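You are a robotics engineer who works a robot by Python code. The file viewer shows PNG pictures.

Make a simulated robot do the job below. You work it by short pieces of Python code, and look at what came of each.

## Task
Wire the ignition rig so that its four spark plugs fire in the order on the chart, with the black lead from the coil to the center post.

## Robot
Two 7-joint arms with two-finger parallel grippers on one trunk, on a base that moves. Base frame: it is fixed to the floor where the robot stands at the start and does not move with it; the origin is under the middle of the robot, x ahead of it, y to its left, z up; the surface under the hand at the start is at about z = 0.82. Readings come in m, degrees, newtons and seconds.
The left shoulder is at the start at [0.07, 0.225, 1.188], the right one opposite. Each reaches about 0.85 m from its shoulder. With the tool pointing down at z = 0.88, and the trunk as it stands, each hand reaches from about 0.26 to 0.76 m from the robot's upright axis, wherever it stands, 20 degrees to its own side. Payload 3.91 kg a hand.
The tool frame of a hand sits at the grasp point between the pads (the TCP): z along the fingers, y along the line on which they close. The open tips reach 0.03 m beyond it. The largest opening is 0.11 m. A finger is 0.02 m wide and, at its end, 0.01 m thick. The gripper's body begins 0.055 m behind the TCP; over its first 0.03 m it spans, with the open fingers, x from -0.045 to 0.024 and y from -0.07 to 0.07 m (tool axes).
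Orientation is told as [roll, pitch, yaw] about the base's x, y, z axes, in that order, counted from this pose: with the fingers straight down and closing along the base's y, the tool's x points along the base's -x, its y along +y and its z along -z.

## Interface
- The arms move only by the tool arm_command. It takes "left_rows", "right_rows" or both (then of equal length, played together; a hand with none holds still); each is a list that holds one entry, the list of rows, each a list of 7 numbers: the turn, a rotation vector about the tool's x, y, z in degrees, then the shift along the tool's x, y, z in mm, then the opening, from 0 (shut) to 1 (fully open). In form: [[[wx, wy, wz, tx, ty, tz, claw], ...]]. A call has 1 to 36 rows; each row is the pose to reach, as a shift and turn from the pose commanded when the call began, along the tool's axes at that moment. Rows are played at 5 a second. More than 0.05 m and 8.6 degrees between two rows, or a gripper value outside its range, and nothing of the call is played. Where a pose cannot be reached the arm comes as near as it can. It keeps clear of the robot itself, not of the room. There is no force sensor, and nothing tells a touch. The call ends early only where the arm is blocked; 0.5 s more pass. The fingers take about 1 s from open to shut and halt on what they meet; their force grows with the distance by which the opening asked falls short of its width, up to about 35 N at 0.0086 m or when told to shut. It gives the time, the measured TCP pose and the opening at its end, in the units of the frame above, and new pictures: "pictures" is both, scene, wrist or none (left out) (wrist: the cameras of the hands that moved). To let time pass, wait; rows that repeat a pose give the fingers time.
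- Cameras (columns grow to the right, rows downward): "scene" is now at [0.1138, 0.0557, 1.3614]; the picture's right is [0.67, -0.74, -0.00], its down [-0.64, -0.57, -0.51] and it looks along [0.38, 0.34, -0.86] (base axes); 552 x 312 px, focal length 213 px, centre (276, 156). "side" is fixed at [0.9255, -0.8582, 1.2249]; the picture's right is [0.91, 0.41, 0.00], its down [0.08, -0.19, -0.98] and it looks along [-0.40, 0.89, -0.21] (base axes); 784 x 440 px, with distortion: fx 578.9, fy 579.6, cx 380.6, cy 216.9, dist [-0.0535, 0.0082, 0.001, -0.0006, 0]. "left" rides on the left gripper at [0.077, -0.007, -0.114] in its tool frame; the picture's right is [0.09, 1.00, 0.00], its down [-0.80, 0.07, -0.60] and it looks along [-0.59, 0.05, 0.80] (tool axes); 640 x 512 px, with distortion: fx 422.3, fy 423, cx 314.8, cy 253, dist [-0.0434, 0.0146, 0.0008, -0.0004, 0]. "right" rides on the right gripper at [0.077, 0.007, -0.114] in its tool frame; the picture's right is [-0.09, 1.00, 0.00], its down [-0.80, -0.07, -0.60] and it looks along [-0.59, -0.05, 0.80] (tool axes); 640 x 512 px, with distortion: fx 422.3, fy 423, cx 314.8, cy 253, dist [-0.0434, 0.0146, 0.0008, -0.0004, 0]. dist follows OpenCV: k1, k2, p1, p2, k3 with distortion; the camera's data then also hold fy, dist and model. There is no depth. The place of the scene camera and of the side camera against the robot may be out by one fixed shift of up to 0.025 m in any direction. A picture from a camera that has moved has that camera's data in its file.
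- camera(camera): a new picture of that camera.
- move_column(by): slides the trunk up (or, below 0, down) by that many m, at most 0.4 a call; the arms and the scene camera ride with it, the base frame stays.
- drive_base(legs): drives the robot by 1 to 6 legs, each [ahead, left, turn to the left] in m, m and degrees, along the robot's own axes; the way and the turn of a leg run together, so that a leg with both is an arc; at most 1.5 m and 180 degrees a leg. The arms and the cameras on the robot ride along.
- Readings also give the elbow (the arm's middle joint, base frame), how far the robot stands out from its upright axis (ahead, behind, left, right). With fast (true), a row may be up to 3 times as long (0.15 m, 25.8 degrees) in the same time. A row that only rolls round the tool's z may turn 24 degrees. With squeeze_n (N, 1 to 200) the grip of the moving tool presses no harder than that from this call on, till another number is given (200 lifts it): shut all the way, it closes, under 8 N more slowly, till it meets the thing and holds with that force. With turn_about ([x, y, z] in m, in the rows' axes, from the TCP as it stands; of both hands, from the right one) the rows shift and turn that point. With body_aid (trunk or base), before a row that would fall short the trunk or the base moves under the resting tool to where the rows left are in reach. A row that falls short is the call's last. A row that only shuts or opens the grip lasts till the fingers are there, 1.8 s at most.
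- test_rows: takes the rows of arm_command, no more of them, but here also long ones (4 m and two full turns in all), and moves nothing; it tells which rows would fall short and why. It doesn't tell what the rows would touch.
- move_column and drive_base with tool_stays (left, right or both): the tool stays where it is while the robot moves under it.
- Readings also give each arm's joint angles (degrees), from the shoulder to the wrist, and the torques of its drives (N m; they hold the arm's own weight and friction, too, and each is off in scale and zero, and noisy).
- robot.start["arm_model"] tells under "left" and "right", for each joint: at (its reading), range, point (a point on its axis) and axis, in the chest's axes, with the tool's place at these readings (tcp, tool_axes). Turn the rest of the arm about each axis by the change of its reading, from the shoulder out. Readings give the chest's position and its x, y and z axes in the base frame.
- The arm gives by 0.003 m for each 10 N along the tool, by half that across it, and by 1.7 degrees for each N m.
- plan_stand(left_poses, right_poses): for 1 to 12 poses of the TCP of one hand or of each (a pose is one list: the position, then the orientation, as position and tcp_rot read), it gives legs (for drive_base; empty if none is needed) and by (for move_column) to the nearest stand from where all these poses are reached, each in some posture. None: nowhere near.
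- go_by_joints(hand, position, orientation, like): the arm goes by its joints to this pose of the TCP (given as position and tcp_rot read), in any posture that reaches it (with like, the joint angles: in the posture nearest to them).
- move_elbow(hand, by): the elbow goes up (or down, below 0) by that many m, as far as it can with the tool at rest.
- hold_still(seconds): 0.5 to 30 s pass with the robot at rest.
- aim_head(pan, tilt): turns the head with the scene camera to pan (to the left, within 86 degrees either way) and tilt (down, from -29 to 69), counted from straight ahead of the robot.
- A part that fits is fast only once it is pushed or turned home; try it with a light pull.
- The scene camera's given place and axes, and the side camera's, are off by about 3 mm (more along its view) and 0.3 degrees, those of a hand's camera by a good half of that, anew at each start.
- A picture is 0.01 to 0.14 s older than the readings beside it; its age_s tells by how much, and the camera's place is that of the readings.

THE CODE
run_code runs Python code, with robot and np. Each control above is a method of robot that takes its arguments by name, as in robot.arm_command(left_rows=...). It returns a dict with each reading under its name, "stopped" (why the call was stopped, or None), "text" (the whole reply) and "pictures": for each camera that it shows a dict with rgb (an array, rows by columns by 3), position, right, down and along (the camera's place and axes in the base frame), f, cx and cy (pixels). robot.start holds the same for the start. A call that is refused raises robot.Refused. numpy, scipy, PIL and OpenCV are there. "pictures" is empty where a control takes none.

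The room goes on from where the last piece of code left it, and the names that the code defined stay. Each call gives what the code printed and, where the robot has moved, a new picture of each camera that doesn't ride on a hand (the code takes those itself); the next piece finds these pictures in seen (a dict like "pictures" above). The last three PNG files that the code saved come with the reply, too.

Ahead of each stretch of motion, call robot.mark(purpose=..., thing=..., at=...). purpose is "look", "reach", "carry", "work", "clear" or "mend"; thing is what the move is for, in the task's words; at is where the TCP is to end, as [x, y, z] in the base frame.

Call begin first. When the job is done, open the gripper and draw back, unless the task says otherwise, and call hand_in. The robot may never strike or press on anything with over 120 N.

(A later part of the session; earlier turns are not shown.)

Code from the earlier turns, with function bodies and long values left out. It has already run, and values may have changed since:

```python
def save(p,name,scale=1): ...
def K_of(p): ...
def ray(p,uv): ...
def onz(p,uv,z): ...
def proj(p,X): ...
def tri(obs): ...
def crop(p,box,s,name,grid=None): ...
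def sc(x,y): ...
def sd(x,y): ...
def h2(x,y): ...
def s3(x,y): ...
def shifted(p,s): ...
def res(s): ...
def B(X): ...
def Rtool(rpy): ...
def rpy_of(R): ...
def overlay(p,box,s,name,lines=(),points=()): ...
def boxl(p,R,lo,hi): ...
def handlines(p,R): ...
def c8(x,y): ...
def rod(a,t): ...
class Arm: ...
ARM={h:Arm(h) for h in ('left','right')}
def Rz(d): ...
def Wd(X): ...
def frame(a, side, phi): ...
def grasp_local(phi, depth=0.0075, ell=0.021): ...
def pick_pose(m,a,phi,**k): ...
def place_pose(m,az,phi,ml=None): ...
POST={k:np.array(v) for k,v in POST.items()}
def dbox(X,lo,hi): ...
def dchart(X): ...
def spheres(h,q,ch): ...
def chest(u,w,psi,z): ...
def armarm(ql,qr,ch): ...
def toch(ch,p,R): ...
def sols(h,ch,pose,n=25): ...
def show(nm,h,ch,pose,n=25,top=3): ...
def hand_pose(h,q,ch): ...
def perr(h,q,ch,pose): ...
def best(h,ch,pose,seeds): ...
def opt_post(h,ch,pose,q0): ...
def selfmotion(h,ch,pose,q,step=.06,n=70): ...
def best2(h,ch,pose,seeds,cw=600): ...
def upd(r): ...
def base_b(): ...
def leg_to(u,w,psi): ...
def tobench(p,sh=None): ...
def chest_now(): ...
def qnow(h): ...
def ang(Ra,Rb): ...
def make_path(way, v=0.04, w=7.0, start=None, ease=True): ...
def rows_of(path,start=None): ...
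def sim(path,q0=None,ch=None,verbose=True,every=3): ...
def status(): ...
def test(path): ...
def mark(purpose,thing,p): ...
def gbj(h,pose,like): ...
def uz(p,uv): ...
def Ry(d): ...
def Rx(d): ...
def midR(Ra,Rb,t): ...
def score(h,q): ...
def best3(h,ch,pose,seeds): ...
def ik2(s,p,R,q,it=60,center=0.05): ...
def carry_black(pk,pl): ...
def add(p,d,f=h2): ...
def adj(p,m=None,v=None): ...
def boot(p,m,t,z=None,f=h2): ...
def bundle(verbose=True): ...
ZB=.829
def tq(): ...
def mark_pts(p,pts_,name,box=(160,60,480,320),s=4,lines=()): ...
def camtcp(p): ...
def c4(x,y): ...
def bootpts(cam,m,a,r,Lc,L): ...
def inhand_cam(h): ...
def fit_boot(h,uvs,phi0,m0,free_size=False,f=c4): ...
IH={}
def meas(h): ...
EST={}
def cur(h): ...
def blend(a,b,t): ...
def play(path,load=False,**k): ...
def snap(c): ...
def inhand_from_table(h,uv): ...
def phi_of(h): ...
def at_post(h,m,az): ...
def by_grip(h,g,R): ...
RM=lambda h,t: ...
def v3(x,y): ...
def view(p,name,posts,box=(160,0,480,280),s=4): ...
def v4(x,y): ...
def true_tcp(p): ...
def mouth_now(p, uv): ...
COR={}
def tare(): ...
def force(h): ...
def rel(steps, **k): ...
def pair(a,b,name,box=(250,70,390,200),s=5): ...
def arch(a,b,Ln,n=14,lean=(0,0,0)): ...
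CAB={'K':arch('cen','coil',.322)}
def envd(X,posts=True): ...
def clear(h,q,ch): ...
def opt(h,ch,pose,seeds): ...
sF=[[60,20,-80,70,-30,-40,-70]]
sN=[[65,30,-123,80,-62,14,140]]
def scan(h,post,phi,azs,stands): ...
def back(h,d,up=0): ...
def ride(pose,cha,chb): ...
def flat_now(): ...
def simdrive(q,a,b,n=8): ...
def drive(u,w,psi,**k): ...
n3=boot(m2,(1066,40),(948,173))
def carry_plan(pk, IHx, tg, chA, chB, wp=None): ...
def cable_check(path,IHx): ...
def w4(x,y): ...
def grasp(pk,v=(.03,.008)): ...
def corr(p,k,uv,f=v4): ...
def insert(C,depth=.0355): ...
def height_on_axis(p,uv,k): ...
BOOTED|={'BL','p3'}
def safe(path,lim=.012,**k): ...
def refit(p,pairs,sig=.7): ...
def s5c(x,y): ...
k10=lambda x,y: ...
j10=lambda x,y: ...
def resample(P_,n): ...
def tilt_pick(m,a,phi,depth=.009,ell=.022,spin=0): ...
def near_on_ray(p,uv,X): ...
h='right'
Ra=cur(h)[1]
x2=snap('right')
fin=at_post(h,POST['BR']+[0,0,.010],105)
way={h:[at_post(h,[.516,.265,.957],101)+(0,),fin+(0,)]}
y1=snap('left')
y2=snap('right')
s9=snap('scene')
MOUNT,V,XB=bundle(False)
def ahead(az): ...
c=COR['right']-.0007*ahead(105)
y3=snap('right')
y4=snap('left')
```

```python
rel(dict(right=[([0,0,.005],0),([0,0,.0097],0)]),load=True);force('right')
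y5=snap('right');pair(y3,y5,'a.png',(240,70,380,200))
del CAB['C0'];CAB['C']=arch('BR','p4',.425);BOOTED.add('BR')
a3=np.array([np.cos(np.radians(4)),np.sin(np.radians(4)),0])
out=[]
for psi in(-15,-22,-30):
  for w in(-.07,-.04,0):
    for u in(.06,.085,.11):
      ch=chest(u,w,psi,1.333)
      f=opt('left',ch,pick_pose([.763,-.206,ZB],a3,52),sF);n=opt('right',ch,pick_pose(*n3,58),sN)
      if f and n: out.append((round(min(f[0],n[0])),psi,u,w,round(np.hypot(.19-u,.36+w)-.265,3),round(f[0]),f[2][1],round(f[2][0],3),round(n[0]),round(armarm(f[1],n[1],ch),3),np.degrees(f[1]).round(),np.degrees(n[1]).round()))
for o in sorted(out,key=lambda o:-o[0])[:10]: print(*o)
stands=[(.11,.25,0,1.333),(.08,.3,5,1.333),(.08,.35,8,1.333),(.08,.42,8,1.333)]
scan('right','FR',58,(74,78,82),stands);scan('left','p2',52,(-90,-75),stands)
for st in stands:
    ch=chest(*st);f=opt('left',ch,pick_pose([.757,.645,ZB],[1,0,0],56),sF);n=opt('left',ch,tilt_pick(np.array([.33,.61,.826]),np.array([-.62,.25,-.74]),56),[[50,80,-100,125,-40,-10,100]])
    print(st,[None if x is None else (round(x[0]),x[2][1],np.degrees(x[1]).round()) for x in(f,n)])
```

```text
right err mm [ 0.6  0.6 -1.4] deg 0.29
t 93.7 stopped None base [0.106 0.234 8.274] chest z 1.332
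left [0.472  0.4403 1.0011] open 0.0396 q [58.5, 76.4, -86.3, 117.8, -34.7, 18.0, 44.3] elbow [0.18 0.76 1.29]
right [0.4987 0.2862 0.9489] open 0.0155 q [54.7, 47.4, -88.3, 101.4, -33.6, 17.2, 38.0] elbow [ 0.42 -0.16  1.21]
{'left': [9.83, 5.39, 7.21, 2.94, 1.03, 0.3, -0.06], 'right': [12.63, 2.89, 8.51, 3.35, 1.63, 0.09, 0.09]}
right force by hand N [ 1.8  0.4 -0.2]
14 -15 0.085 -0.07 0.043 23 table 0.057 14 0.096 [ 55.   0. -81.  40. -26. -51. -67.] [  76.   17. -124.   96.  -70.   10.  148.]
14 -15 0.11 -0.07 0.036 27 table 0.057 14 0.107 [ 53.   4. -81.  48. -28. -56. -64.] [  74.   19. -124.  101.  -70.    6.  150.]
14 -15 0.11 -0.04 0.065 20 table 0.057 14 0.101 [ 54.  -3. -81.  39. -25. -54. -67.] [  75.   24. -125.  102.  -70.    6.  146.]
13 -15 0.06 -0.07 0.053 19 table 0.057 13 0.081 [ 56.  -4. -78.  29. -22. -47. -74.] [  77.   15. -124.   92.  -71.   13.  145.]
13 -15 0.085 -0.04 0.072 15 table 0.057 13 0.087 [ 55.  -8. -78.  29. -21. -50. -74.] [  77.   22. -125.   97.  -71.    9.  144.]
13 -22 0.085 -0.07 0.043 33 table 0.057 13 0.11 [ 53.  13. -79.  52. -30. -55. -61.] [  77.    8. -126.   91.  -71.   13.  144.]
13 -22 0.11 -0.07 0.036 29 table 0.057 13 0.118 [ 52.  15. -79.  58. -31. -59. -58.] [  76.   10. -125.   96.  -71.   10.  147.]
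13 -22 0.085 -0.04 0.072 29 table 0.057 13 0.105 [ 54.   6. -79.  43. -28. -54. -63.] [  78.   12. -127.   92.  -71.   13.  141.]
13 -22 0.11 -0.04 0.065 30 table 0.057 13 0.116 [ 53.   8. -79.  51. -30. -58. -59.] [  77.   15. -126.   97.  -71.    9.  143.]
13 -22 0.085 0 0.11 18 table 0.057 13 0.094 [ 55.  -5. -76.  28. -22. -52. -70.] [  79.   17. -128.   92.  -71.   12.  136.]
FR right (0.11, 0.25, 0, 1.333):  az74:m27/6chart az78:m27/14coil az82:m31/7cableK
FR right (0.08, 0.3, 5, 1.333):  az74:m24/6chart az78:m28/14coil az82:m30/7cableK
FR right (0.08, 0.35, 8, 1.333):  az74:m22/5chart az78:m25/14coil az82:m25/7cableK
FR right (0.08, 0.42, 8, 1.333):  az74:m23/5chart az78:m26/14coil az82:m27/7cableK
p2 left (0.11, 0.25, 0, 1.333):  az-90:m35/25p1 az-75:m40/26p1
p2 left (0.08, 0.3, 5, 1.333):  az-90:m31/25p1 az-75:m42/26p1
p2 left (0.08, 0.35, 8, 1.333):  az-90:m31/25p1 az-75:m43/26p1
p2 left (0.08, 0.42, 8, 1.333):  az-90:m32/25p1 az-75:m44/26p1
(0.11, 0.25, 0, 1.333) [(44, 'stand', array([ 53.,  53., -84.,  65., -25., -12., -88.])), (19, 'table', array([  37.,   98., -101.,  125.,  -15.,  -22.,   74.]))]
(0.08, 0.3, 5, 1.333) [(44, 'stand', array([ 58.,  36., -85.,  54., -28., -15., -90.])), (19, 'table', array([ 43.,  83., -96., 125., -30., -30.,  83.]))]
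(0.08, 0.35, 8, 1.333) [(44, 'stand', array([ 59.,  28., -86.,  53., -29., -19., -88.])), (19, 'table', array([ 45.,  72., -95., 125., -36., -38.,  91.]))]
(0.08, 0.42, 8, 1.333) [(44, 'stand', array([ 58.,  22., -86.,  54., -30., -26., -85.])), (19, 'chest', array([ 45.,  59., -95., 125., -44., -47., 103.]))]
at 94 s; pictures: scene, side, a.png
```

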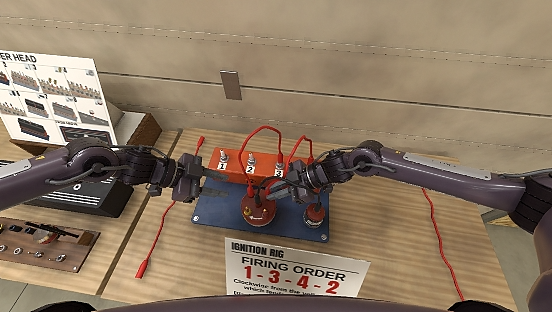

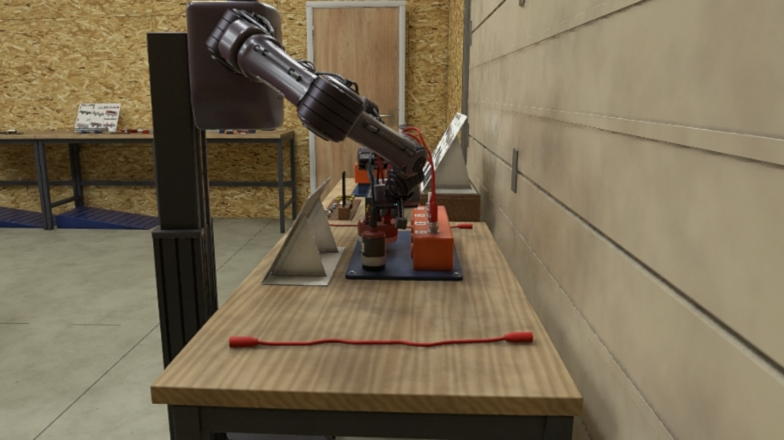

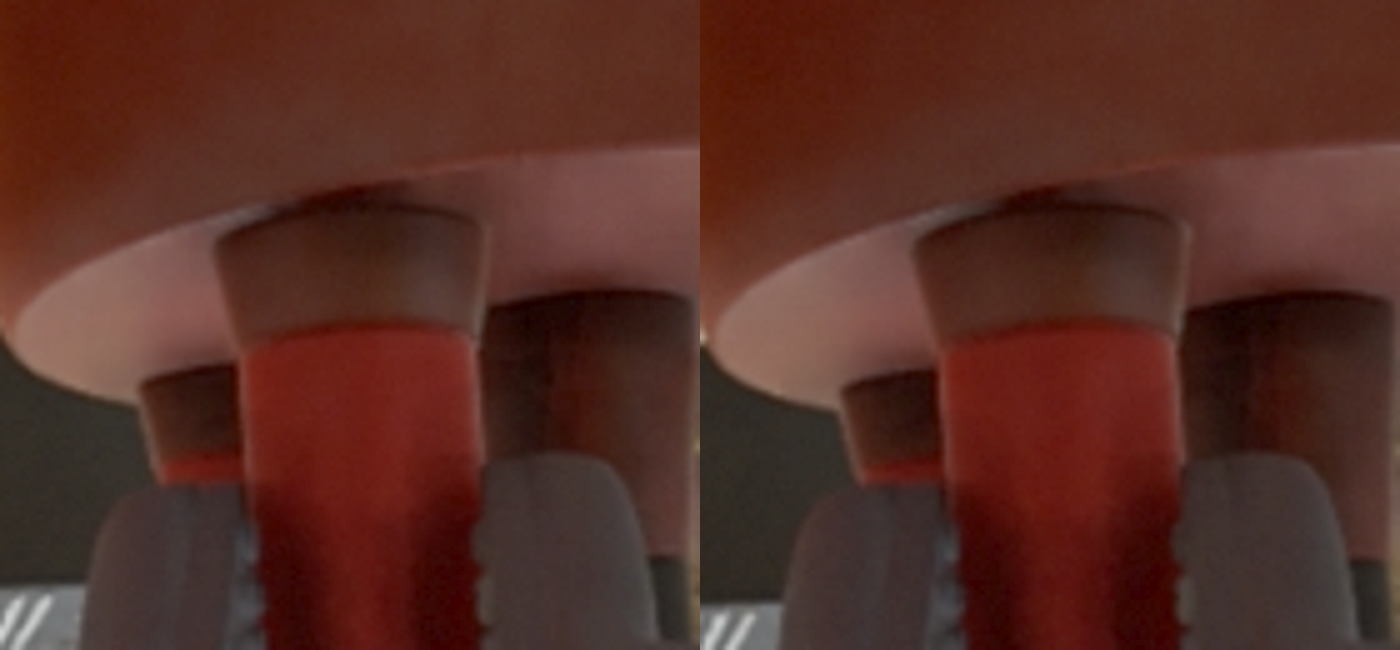

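```python
PHI=dict(left=52,right=58)
stP=(.10,-.04,-18,1.333);chP=chest(*stP);chN=flat_now()
pk=dict(left=pick_pose([.763,-.206,ZB],a3,52),right=pick_pose(*n3,58))
hv=dict(left=(np.array([.63,-.06,1.21]),Ry(-20)@pk['left'][1]),right=(np.array([.35,-.40,.97]),Rz(38)@Ry(-35)@pk['right'][1]))
hn={h:ride(hv[h],chP,chN) for h in hv};print({h:hn[h][0] for h in hn})
Ra=cur('right')[1];RL=cur('left')[1];Rb=Rz(-4)@Ra
hn['right']=(np.array([.49,-.01,.975]),midR(Rb,hn['right'][1],.75));hv['right']=ride(hn['right'],chN,chP);print(hv['right'][0])
way=dict(left=[(np.array([.473,.455,1.02]),midR(RL,hn['left'][1],.05),.04),(np.array([.48,.48,1.07]),midR(RL,hn['left'][1],.2),.04),(np.array([.51,.50,1.13]),midR(RL,hn['left'][1],.42),.04),(np.array([.55,.49,1.19]),midR(RL,hn['left'][1],.7),.042),hn['left']+(.044,)],
 right=[(np.array([.516,.245,.958]),Rz(-2)@Ra,.028),(np.array([.526,.17,.972]),Rb,.032),(np.array([.52,.085,.98]),midR(Rb,hn['right'][1],.15),.04),(np.array([.505,.025,.98]),midR(Rb,hn['right'][1],.55),.042),hn['right']+(.044,)])
start=dict(left=cur('left')+(.04,),right=cur('right')+(.027,))
path1=make_path(way,v=[.02,.03,.04,.045,.045],w=7.8,start=start);q1=sim(path1,every=2)
simdrive(q1,base_b()+(1.333,),stP,14)
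way2={h:[(pk[h][0]+[0,0,.05],pk[h][1],.04),(pk[h][0],pk[h][1],.04)] for h in pk}
way2['left'].insert(0,(np.array([.68,-.15,1.04]),midR(hv['left'][1],pk['left'][1],.6),.044))
way2['right'].insert(0,(np.array([.32,-.32,.93]),midR(hv['right'][1],pk['right'][1],.6),.044))
path2=make_path(way2,start={h:hv[h]+(.044,) for h in hv});q2=sim(path2,q1,chP,every=2)
test({h:path1[h]+[ride(x[:2],chP,chN)+(x[2],) for x in path2[h]] for h in ARM})
```

```text
{'left': array([0.5903, 0.4503, 1.2094]), 'right': array([0.4897, 0.0215, 0.9694])}
[ 0.3363 -0.4284  0.9756]
 0 l [ 59  77 -86 118 -36  18  44] e0 0.110 chart r [ 55  48 -88 101 -34  17  38] e0 0.010 cableK aa 0.227
 2 l [ 62  78 -83 121 -43  15  42] e0 0.122 cableB r [ 55  55 -86 103 -35  21  37] e0 -0.003 cableK aa 0.280
 4 l [ 71  78 -78 125 -58  10  39] e0 0.137 cableB r [ 55  64 -85 105 -37  27  35] e0 0.040 cableK aa 0.354
 6 l [ 80  74 -76 126 -71   4  36] e0 0.145 cableB r [ 55  72 -84 107 -40  29  33] e0 0.077 coilb aa 0.408
 8 l [ 93  66 -81 126 -81  -2  34] e0 0.146 cableB r [ 55  79 -83 110 -43  28  33] e0 0.096 coilb aa 0.439
10 l [111  57 -96 127 -84  -6  34] e0 0.142 cableB r [ 55  84 -82 114 -46  21  36] e0 0.115 coilb aa 0.449
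12 l [ 125   46 -109  127  -82  -10   34] e0 0.133 cableB r [ 56  87 -81 118 -49  14  40] e0 0.120 coilb aa 0.447
14 l [ 133   33 -119  127  -80  -16   35] e0 0.114 cableB r [ 56  89 -79 122 -53   6  46] e0 0.120 chart aa 0.416
16 l [ 138   16 -127  126  -78  -21   38] e0 0.087 cableB r [ 56  88 -78 125 -58  -3  53] e0 0.114 chart aa 0.365
17 l [ 139   12 -129  126  -77  -22   39] e0 0.081 cableB r [ 56  88 -78 125 -59  -5  54] e0 0.112 chart aa 0.352
N 18 {'left': (np.float64(0.081), 'cableB', 17), 'right': (np.float64(-0.003), 'cableK', 2)} armarm 0.227
drive {'left': (np.float64(0.053), 'cableB', np.float64(0.15)), 'right': (np.float64(0.108), 'chart', np.float64(0.0))}
 0 l [ 137    9 -131  122  -74  -22   38] e0 0.115 head r [ 56  83 -78 125 -63  -8  61] e0 0.196 chest aa 0.322
 2 l [ 125    4 -133  110  -69  -23   34] e0 0.146 head r [ 60  68 -82 124 -77 -16  87] e0 0.169 chest aa 0.224
 4 l [ 112    2 -133   95  -66  -25   26] e0 0.157 wall r [ 70  52 -97 119 -83 -13 112] e0 0.153 chest aa 0.135
 6 l [  98   -1 -130   75  -60  -25   12] e0 0.116 wall r [  78   37 -111  114  -81   -3  132] e0 0.112 chest aa 0.081
 8 l [  81   -7 -126   48  -53  -23   -5] e0 0.078 wall r [  80   25 -119  107  -78    8  146] e0 0.100 chest aa 0.081
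10 l [  69  -10 -122   32  -46  -26  -18] e0 0.057 table r [  76   19 -125   98  -72    8  144] e0 0.065 table aa 0.074
N 11 {'left': (np.float64(0.057), 'table', 10), 'right': (np.float64(0.065), 'table', 10)} armarm 0.074
every row is in reach
at 94 s; pictures: scene, side
```

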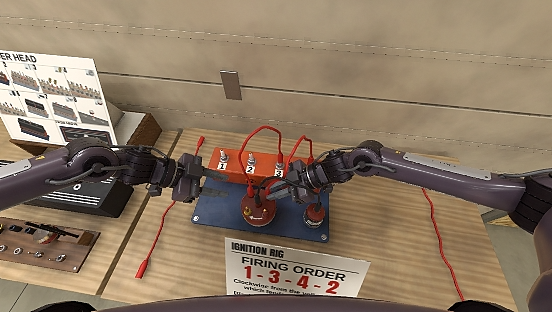

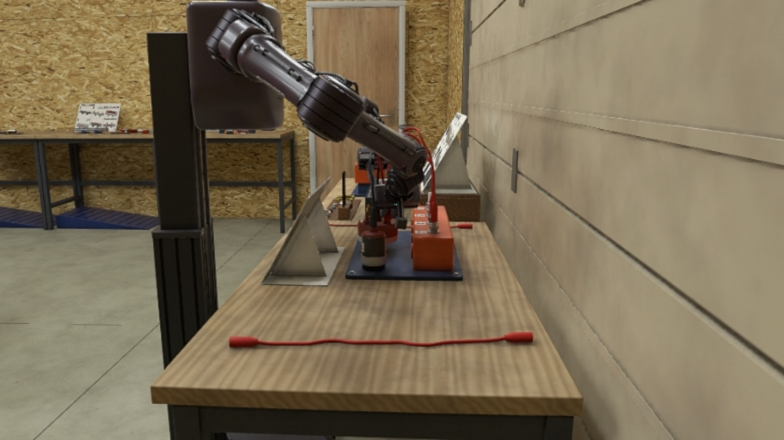

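```python
mark('clear','red lead for plug 4',hn['right'][0])
rel({'right':[([0,0,-.0012],.027)]},load=True)
safe(make_path(way,v=[.02,.03,.04,.045,.045],w=7.8),-.008)
s10=snap('scene');sd10=snap('side');crop(s10,(180,80,440,290),5,'a.png');crop(sd10,(330,100,480,280),6,'b.png',10)
```

```text
right err mm [ 1.9  1.6 -0.5] deg 0.3
t 94.6 stopped None base [0.106 0.234 8.274] chest z 1.333
left [0.472  0.4403 1.0011] open 0.0396 q [58.5, 76.5, -86.3, 118.0, -34.6, 18.0, 44.3] elbow [0.18 0.76 1.29]
right [0.4987 0.2862 0.9477] open 0.0264 q [54.7, 47.1, -88.3, 101.2, -33.6, 17.1, 38.0] elbow [ 0.42 -0.16  1.21]
{'left': [8.8, 5.51, 7.01, 3.01, 1.05, 0.32, -0.11], 'right': [11.06, 2.83, 7.14, 3.95, 1.04, 0.57, 0.0]}
least clearance -0.003 ('right', 2, 'cableK')
left err mm [ 0.2 -0.1  1.6] deg 0.22
right err mm [ 3.8  0.8 -0.6] deg 0.12
t 99.6 stopped None base [0.106 0.234 8.274] chest z 1.333
left [0.5903 0.4503 1.21  ] open 0.0437 q [141.1, 11.0, -130.4, 126.9, -75.1, -20.8, 40.0] elbow [0.33 0.54 1.56]
right [ 0.4913 -0.0097  0.9748] open 0.0434 q [60.9, 87.8, -83.5, 125.4, -58.6, -4.8, 54.7] elbow [ 0.28 -0.27  1.32]
{'left': [12.89, 2.78, 3.33, -3.96, -1.14, -0.86, -0.16], 'right': [6.59, 6.03, 6.7, 1.99, 0.36, 0.01, 0.04]}
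at 100 s; pictures: scene, side, a.png, b.png
```

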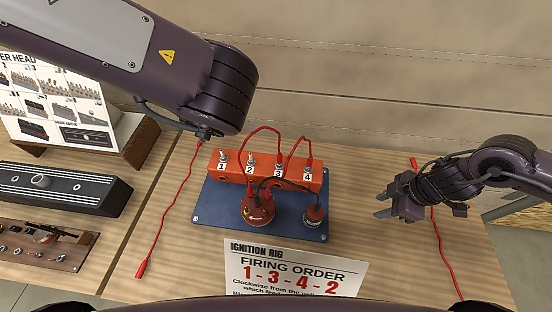

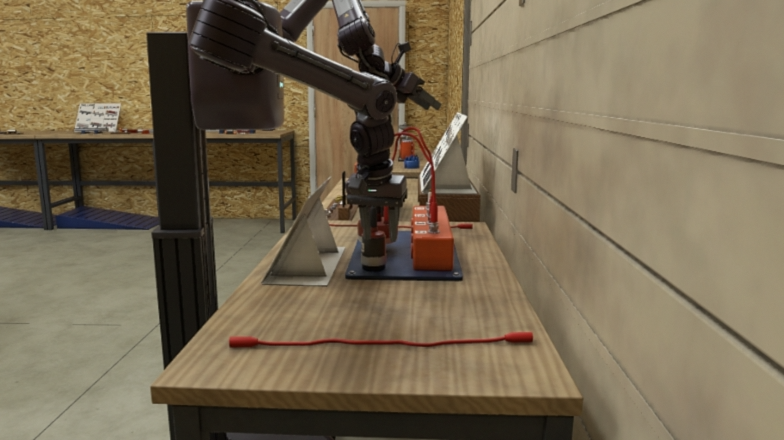

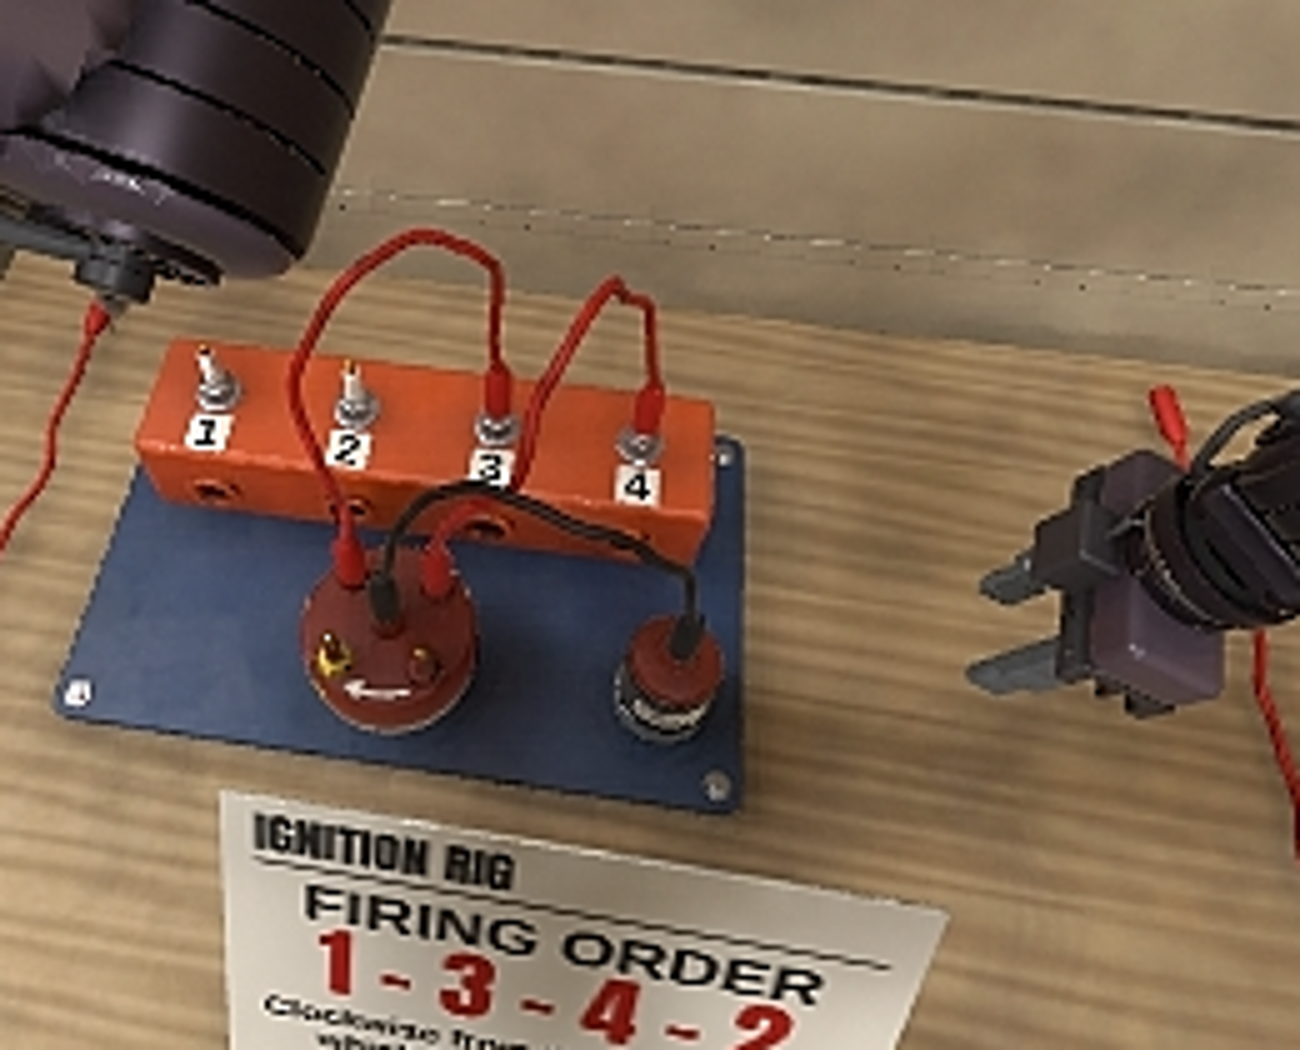

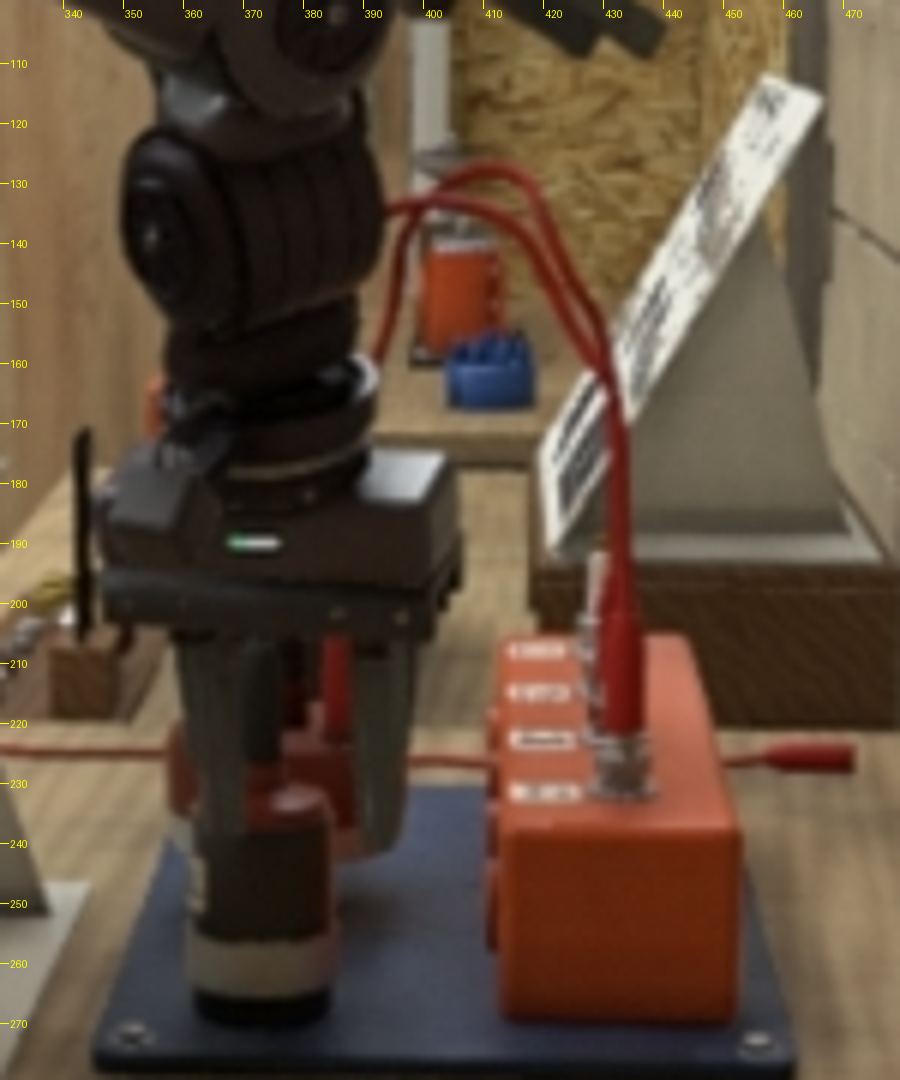

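```python
mark('reach','red lead for plug 2',pk['left'][0])
drive(*stP[:3])
sd11=snap('side');s11=snap('scene')
way2={h:[(pk[h][0]+[0,0,.05],pk[h][1],.04)] for h in pk}
way2['left'].insert(0,(np.array([.68,-.15,1.04]),midR(cur('left')[1],pk['left'][1],.6),.044))
way2['right'].insert(0,(np.array([.32,-.32,.93]),midR(cur('right')[1],pk['right'][1],.6),.044))
path2=make_path(way2);t=robot.test_rows(**rows_of(path2))['text'];print(t);assert t.startswith('every')
safe(path2)
z1=snap('left');z2=snap('right');crop(z1,(160,20,480,300),4,'a.png',20);crop(z2,(160,20,480,300),4,'b.png',20)
```

```text
t 101.9 stopped None base [  0.1    -0.041 -19.126] chest z 1.333
left [ 0.6303 -0.0637  1.2108] open 0.0437 q [141.2, 11.2, -130.5, 126.9, -75.0, -20.9, 39.9] elbow [0.44 0.13 1.56]
right [ 0.332  -0.4278  0.9751] open 0.0434 q [61.0, 87.7, -83.4, 125.4, -58.7, -4.9, 54.8] elbow [ 0.03 -0.56  1.32]
every row is in reach
least clearance 0.076 ('left', 9, 'wall')
left err mm [ 1.3 -3.3 -0.4] deg 0.51
right err mm [-2.4 -2.6  0.8] deg 0.24
t 104.7 stopped None base [  0.1    -0.041 -19.126] chest z 1.331
left [ 0.7301 -0.2095  0.9012] open 0.0406 q [80.4, -5.8, -125.2, 49.4, -53.9, -24.8, -5.3] elbow [0.5  0.01 1.27]
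right [ 0.2879 -0.2533  0.9025] open 0.0405 q [75.5, 25.5, -113.9, 106.6, -82.5, 5.1, 146.3] elbow [ 0.31 -0.47  1.25]
{'left': [20.23, -0.4, 4.18, -2.57, 0.11, -0.69, -0.11], 'right': [11.54, 1.55, 5.81, 2.1, -0.72, 0.41, -0.04]}
at 105 s; pictures: scene, side, a.png, b.png
```

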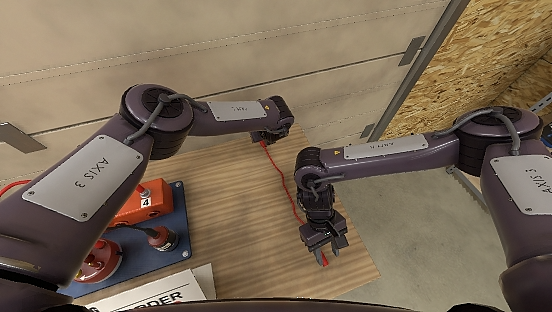

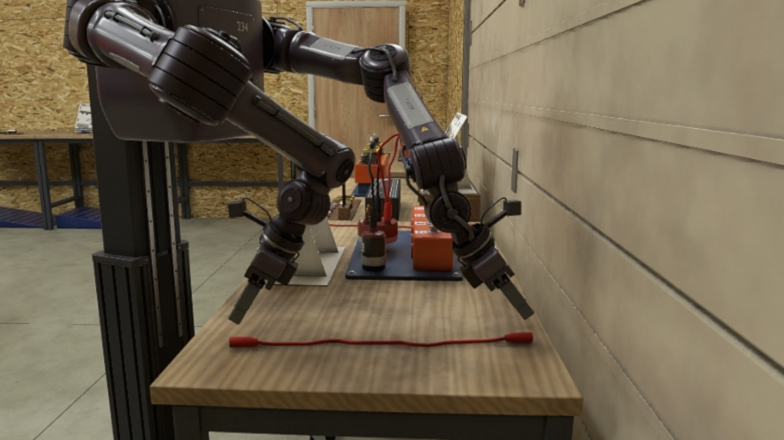

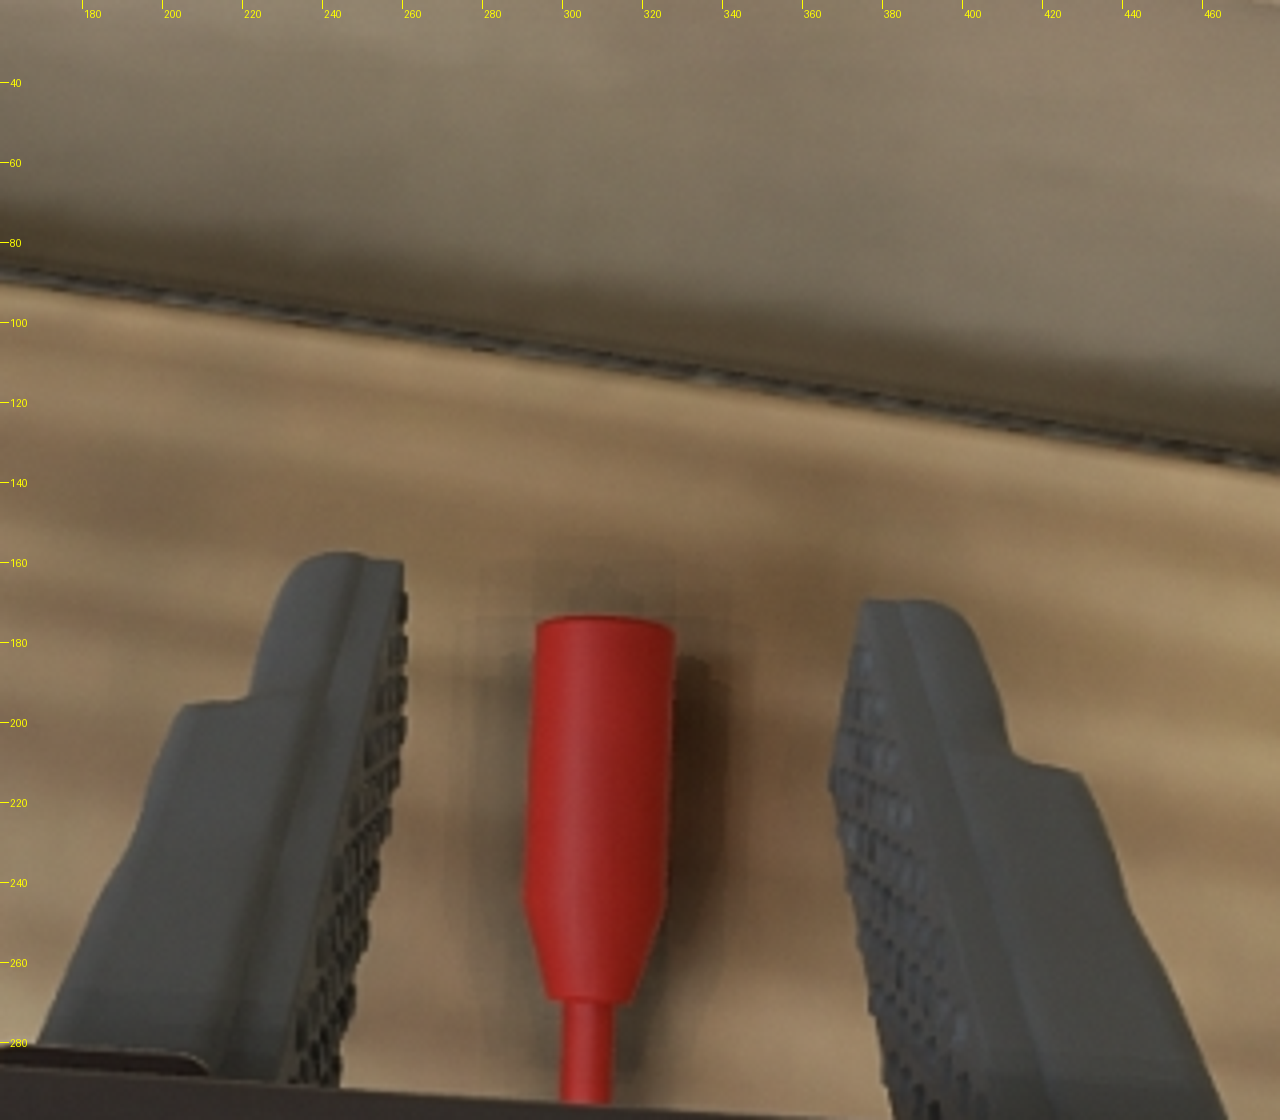

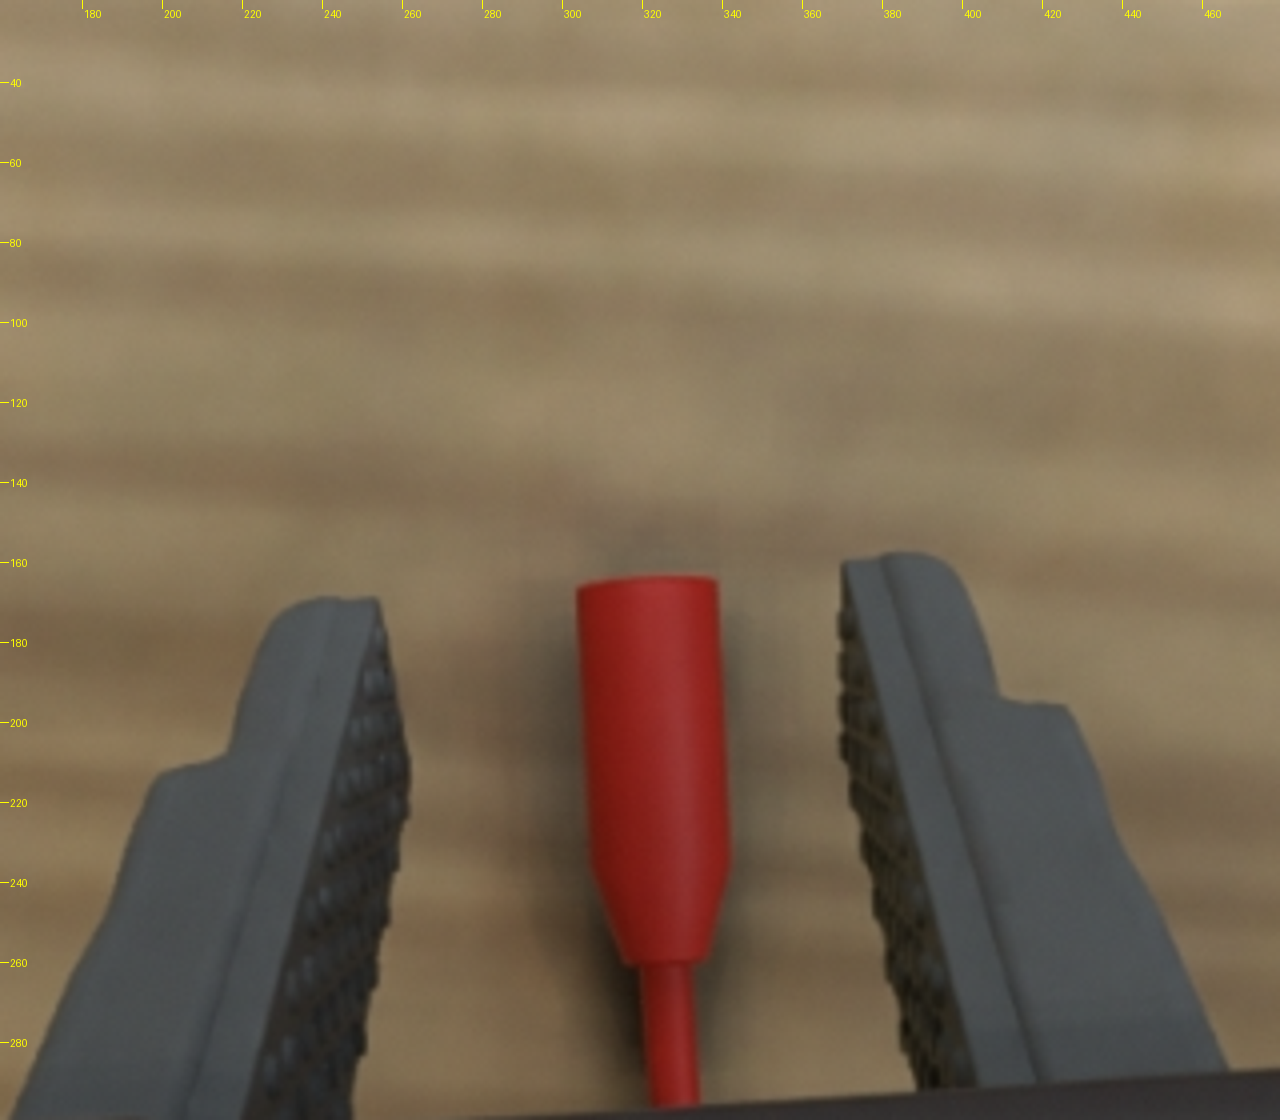

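```python
EST['left']=z1['tcp'];EST['right']=z2['tcp']
bl=boot(z1,(605,631),(589,997),f=w4);br=boot(z2,(647,586),(665,959),f=w4)
pk=dict(left=pick_pose(*bl,52,depth=.0077,ell=.022),right=pick_pose(*br,58,depth=.0077,ell=.022))
IHn={h:grasp_local(PHI[h],.0077,.022) for h in ARM}
stQ=(.085,.28,3,1.333);chQ=chest(*stQ);chN=flat_now()
tg=dict(left=place_pose([.61,.43,1.185],-80,52),right=place_pose([.46,.19,1.12],80,58))
print({h:ride(tg[h],chQ,chN)[0] for h in tg})
def carry_plan2(pk,IHx,tg,chA,chB,wp):
    end={h:ride(tg[h],chB,chA) for h in tg};g=lambda h,pose:pose[0]+pose[1]@(IHx[h][0]-.021*IHx[h][1])
    bg=lambda h,p,R:(np.array(p)-R@(IHx[h][0]-.021*IHx[h][1]),R,0);way={}
    for h in tg:
        g0,g1=g(h,pk[h]),g(h,end[h]);way[h]=[bg(h,g0+(g1-g0)*[tu,tw,tz]+ex,midR(pk[h][1],end[h][1],tr)) for tr,tu,tw,tz,ex in wp[h]]+[end[h]+(0,)]
    return way
WP=dict(left=[(.04,.08,.03,.09,0),(.33,.4,.45,.4,0),(.72,.75,.85,.75,0)],right=[(.05,.05,0,.1,0),(.38,.45,0,.35,np.array([0,-.015,0])),(.75,.85,.5,.68,np.array([0,-.015,0]))])
pathg=make_path({h:[pk[h]+(.04,)] for h in pk});q2=sim(pathg,verbose=False)
path3=make_path(carry_plan2(pk,IHn,tg,chN,chQ,WP),start={h:pk[h]+(0,) for h in pk});q3=sim(path3,q2,every=2);cable_check(path3,IHn)
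simdrive(q3,base_b()+(1.333,),stQ,14)
way4=dict(left=[place_pose(POST['p2']+[.005,.03,.13],-80,52)+(0,),place_pose(POST['p2']+[0,.005,.05],-80,52)+(0,),place_pose(POST['p2']-[0,0,.03],-80,52)+(0,)],
 right=[place_pose([.42,.26,1.07],80,58)+(0,),place_pose(POST['FR']+[-.012,-.008,.05],79,58)+(0,),place_pose(POST['FR']-[0,0,.03],78,58)+(0,)])
path4=make_path(way4,start={h:tg[h]+(0,) for h in tg});sim(path4,q3,chQ,every=1);cable_check(path4,IHn)
test({h:pathg[h]+path3[h]+[ride(x[:2],chQ,chN)+(0,) for x in path4[h]] for h in ARM})
```

```text
boot [ 0.7628 -0.2071  0.829 ] [ 0.7177 -0.2114  0.829 ] len 0.0453 dir 5.4
boot [ 0.2572 -0.2551  0.829 ] [ 0.3028 -0.2511  0.829 ] len 0.0457 dir -175.0
{'left': array([ 0.6471, -0.0781,  1.2163]), 'right': array([ 0.4007, -0.2854,  1.1499])}
N 2 {'left': (np.float64(0.057), 'table', 1), 'right': (np.float64(0.065), 'table', 1)} armarm 0.076
 0 l [  73   -4 -115   44  -52  -31  -13] e0 0.077 wall r [  78   22 -122  103  -73    6  145] e0 0.089 table aa 0.095
 2 l [  78    8 -102   60  -62  -29   -5] e0 0.068 wall r [  87   31 -121  117  -68    1  141] e0 0.096 chest aa 0.158
 4 l [ 81  18 -95  70 -69 -21   3] e0 0.060 wall r [  91   43 -120  125  -63   -5  129] e0 0.103 chest aa 0.227
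 6 l [ 85  26 -91  77 -72 -10  11] e0 0.056 wall r [  93   55 -116  131  -59   -7  115] e0 0.119 chest aa 0.281
 8 l [ 88  34 -89  82 -72   2  19] e0 0.056 wall r [  93   67 -112  135  -54   -6  101] e0 0.120 chest aa 0.303
10 l [ 91  42 -88  86 -70  14  27] e0 0.064 wall r [  91   76 -107  137  -49   -1   87] e0 0.122 chest aa 0.327
12 l [ 93  49 -86  90 -67  24  37] e0 0.078 wall r [  89   84 -103  138  -43    7   77] e0 0.126 chest aa 0.346
14 l [ 92  56 -83  94 -63  32  49] e0 0.089 wall r [ 88  89 -99 138 -37  15  70] e0 0.132 chest aa 0.355
16 l [ 91  61 -80  98 -58  36  59] e0 0.096 wall r [ 87  92 -96 138 -33  22  67] e0 0.136 chest aa 0.360
N 17 {'left': (np.float64(0.055), 'wall', 7), 'right': (np.float64(0.089), 'table', 0)} armarm 0.095
tail distance [0.4  0.39 0.37 0.36 0.35 0.34 0.33 0.32 0.32 0.31 0.31 0.3  0.3  0.3
 0.29 0.29 0.29]
drive {'left': (np.float64(0.076), 'cableB', np.float64(0.46)), 'right': (np.float64(0.125), 'cableK', np.float64(1.0))}
 0 l [ 89  60 -82  97 -55  35  58] e0 0.159 wall r [ 85  89 -97 140 -30  17  67] e0 0.104 cableK aa 0.340
 1 l [ 84  59 -84  97 -51  32  56] e0 0.136 cableB r [ 80  84 -99 142 -25   8  66] e0 0.068 cableK aa 0.307
 2 l [ 80  57 -86  96 -47  30  54] e0 0.116 cableB r [  75   76 -102  140  -20    1   63] e0 0.031 cableK aa 0.273
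 3 l [ 76  55 -87  95 -43  27  53] e0 0.096 cableB r [  68   68 -103  134  -15   -4   58] e0 -0.006 cableK aa 0.236
 4 l [ 72  53 -89  92 -39  25  50] e0 0.086 p1 r [  62   63 -104  128  -10   -5   54] e0 -0.004 cableK aa 0.218
 5 l [ 68  50 -90  88 -36  25  47] e0 0.044 p1 r [  57   58 -105  121   -6   -4   50] e0 0.012 cableK aa 0.209
 6 l [ 66  49 -90  85 -35  25  45] e0 0.025 p1 r [  54   56 -104  117   -5   -3   48] e0 0.013 coil aa 0.207
N 7 {'left': (np.float64(0.025), 'p1', 6), 'right': (np.float64(-0.006), 'cableK', 3)} armarm 0.207
tail distance [0.28 0.26 0.24 0.21 0.2  0.19 0.18]
every row is in reach
at 105 s; pictures: scene, side
```

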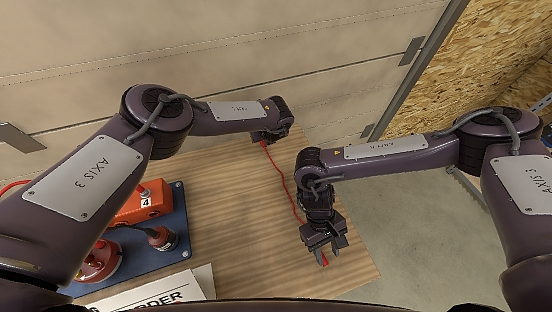

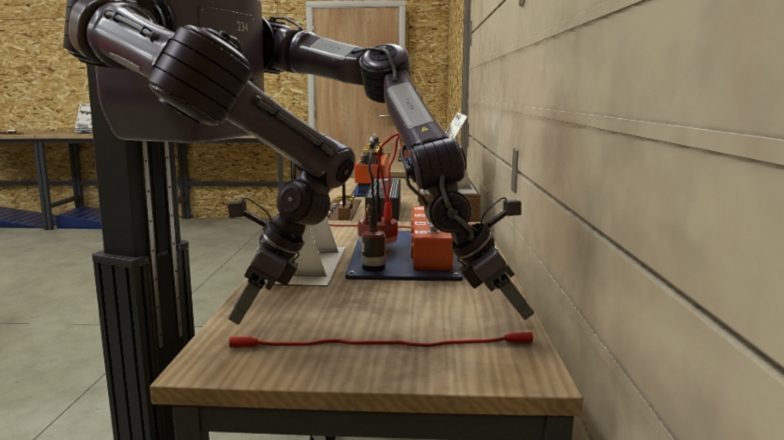

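```python
grasp(pk)
z3=snap('left');z4=snap('right');crop(z3,(160,20,480,300),4,'a.png',20);crop(z4,(160,20,480,300),4,'b.png',20)
```

```text
left err mm [-0.4 -2.6  1.2] deg 0.11
right err mm [ 0.9 -0.6 -1.1] deg 0.28
t 106.9 stopped None base [  0.1    -0.041 -19.126] chest z 1.332
left [ 0.7283 -0.2113  0.8515] open 0.0156 q [71.6, -9.3, -124.0, 37.4, -49.4, -26.2, -10.8] elbow [ 0.48 -0.    1.23]
right [ 0.2906 -0.2524  0.8516] open 0.0157 q [74.3, 20.4, -121.9, 97.8, -73.6, 6.5, 143.9] elbow [ 0.32 -0.45  1.24]
{'left': [18.78, -2.22, 3.66, -2.74, 0.01, -0.68, -0.16], 'right': [11.94, 0.93, 5.04, 2.39, -0.81, 0.44, 0.05]}
at 107 s; pictures: scene, side, a.png, b.png
```

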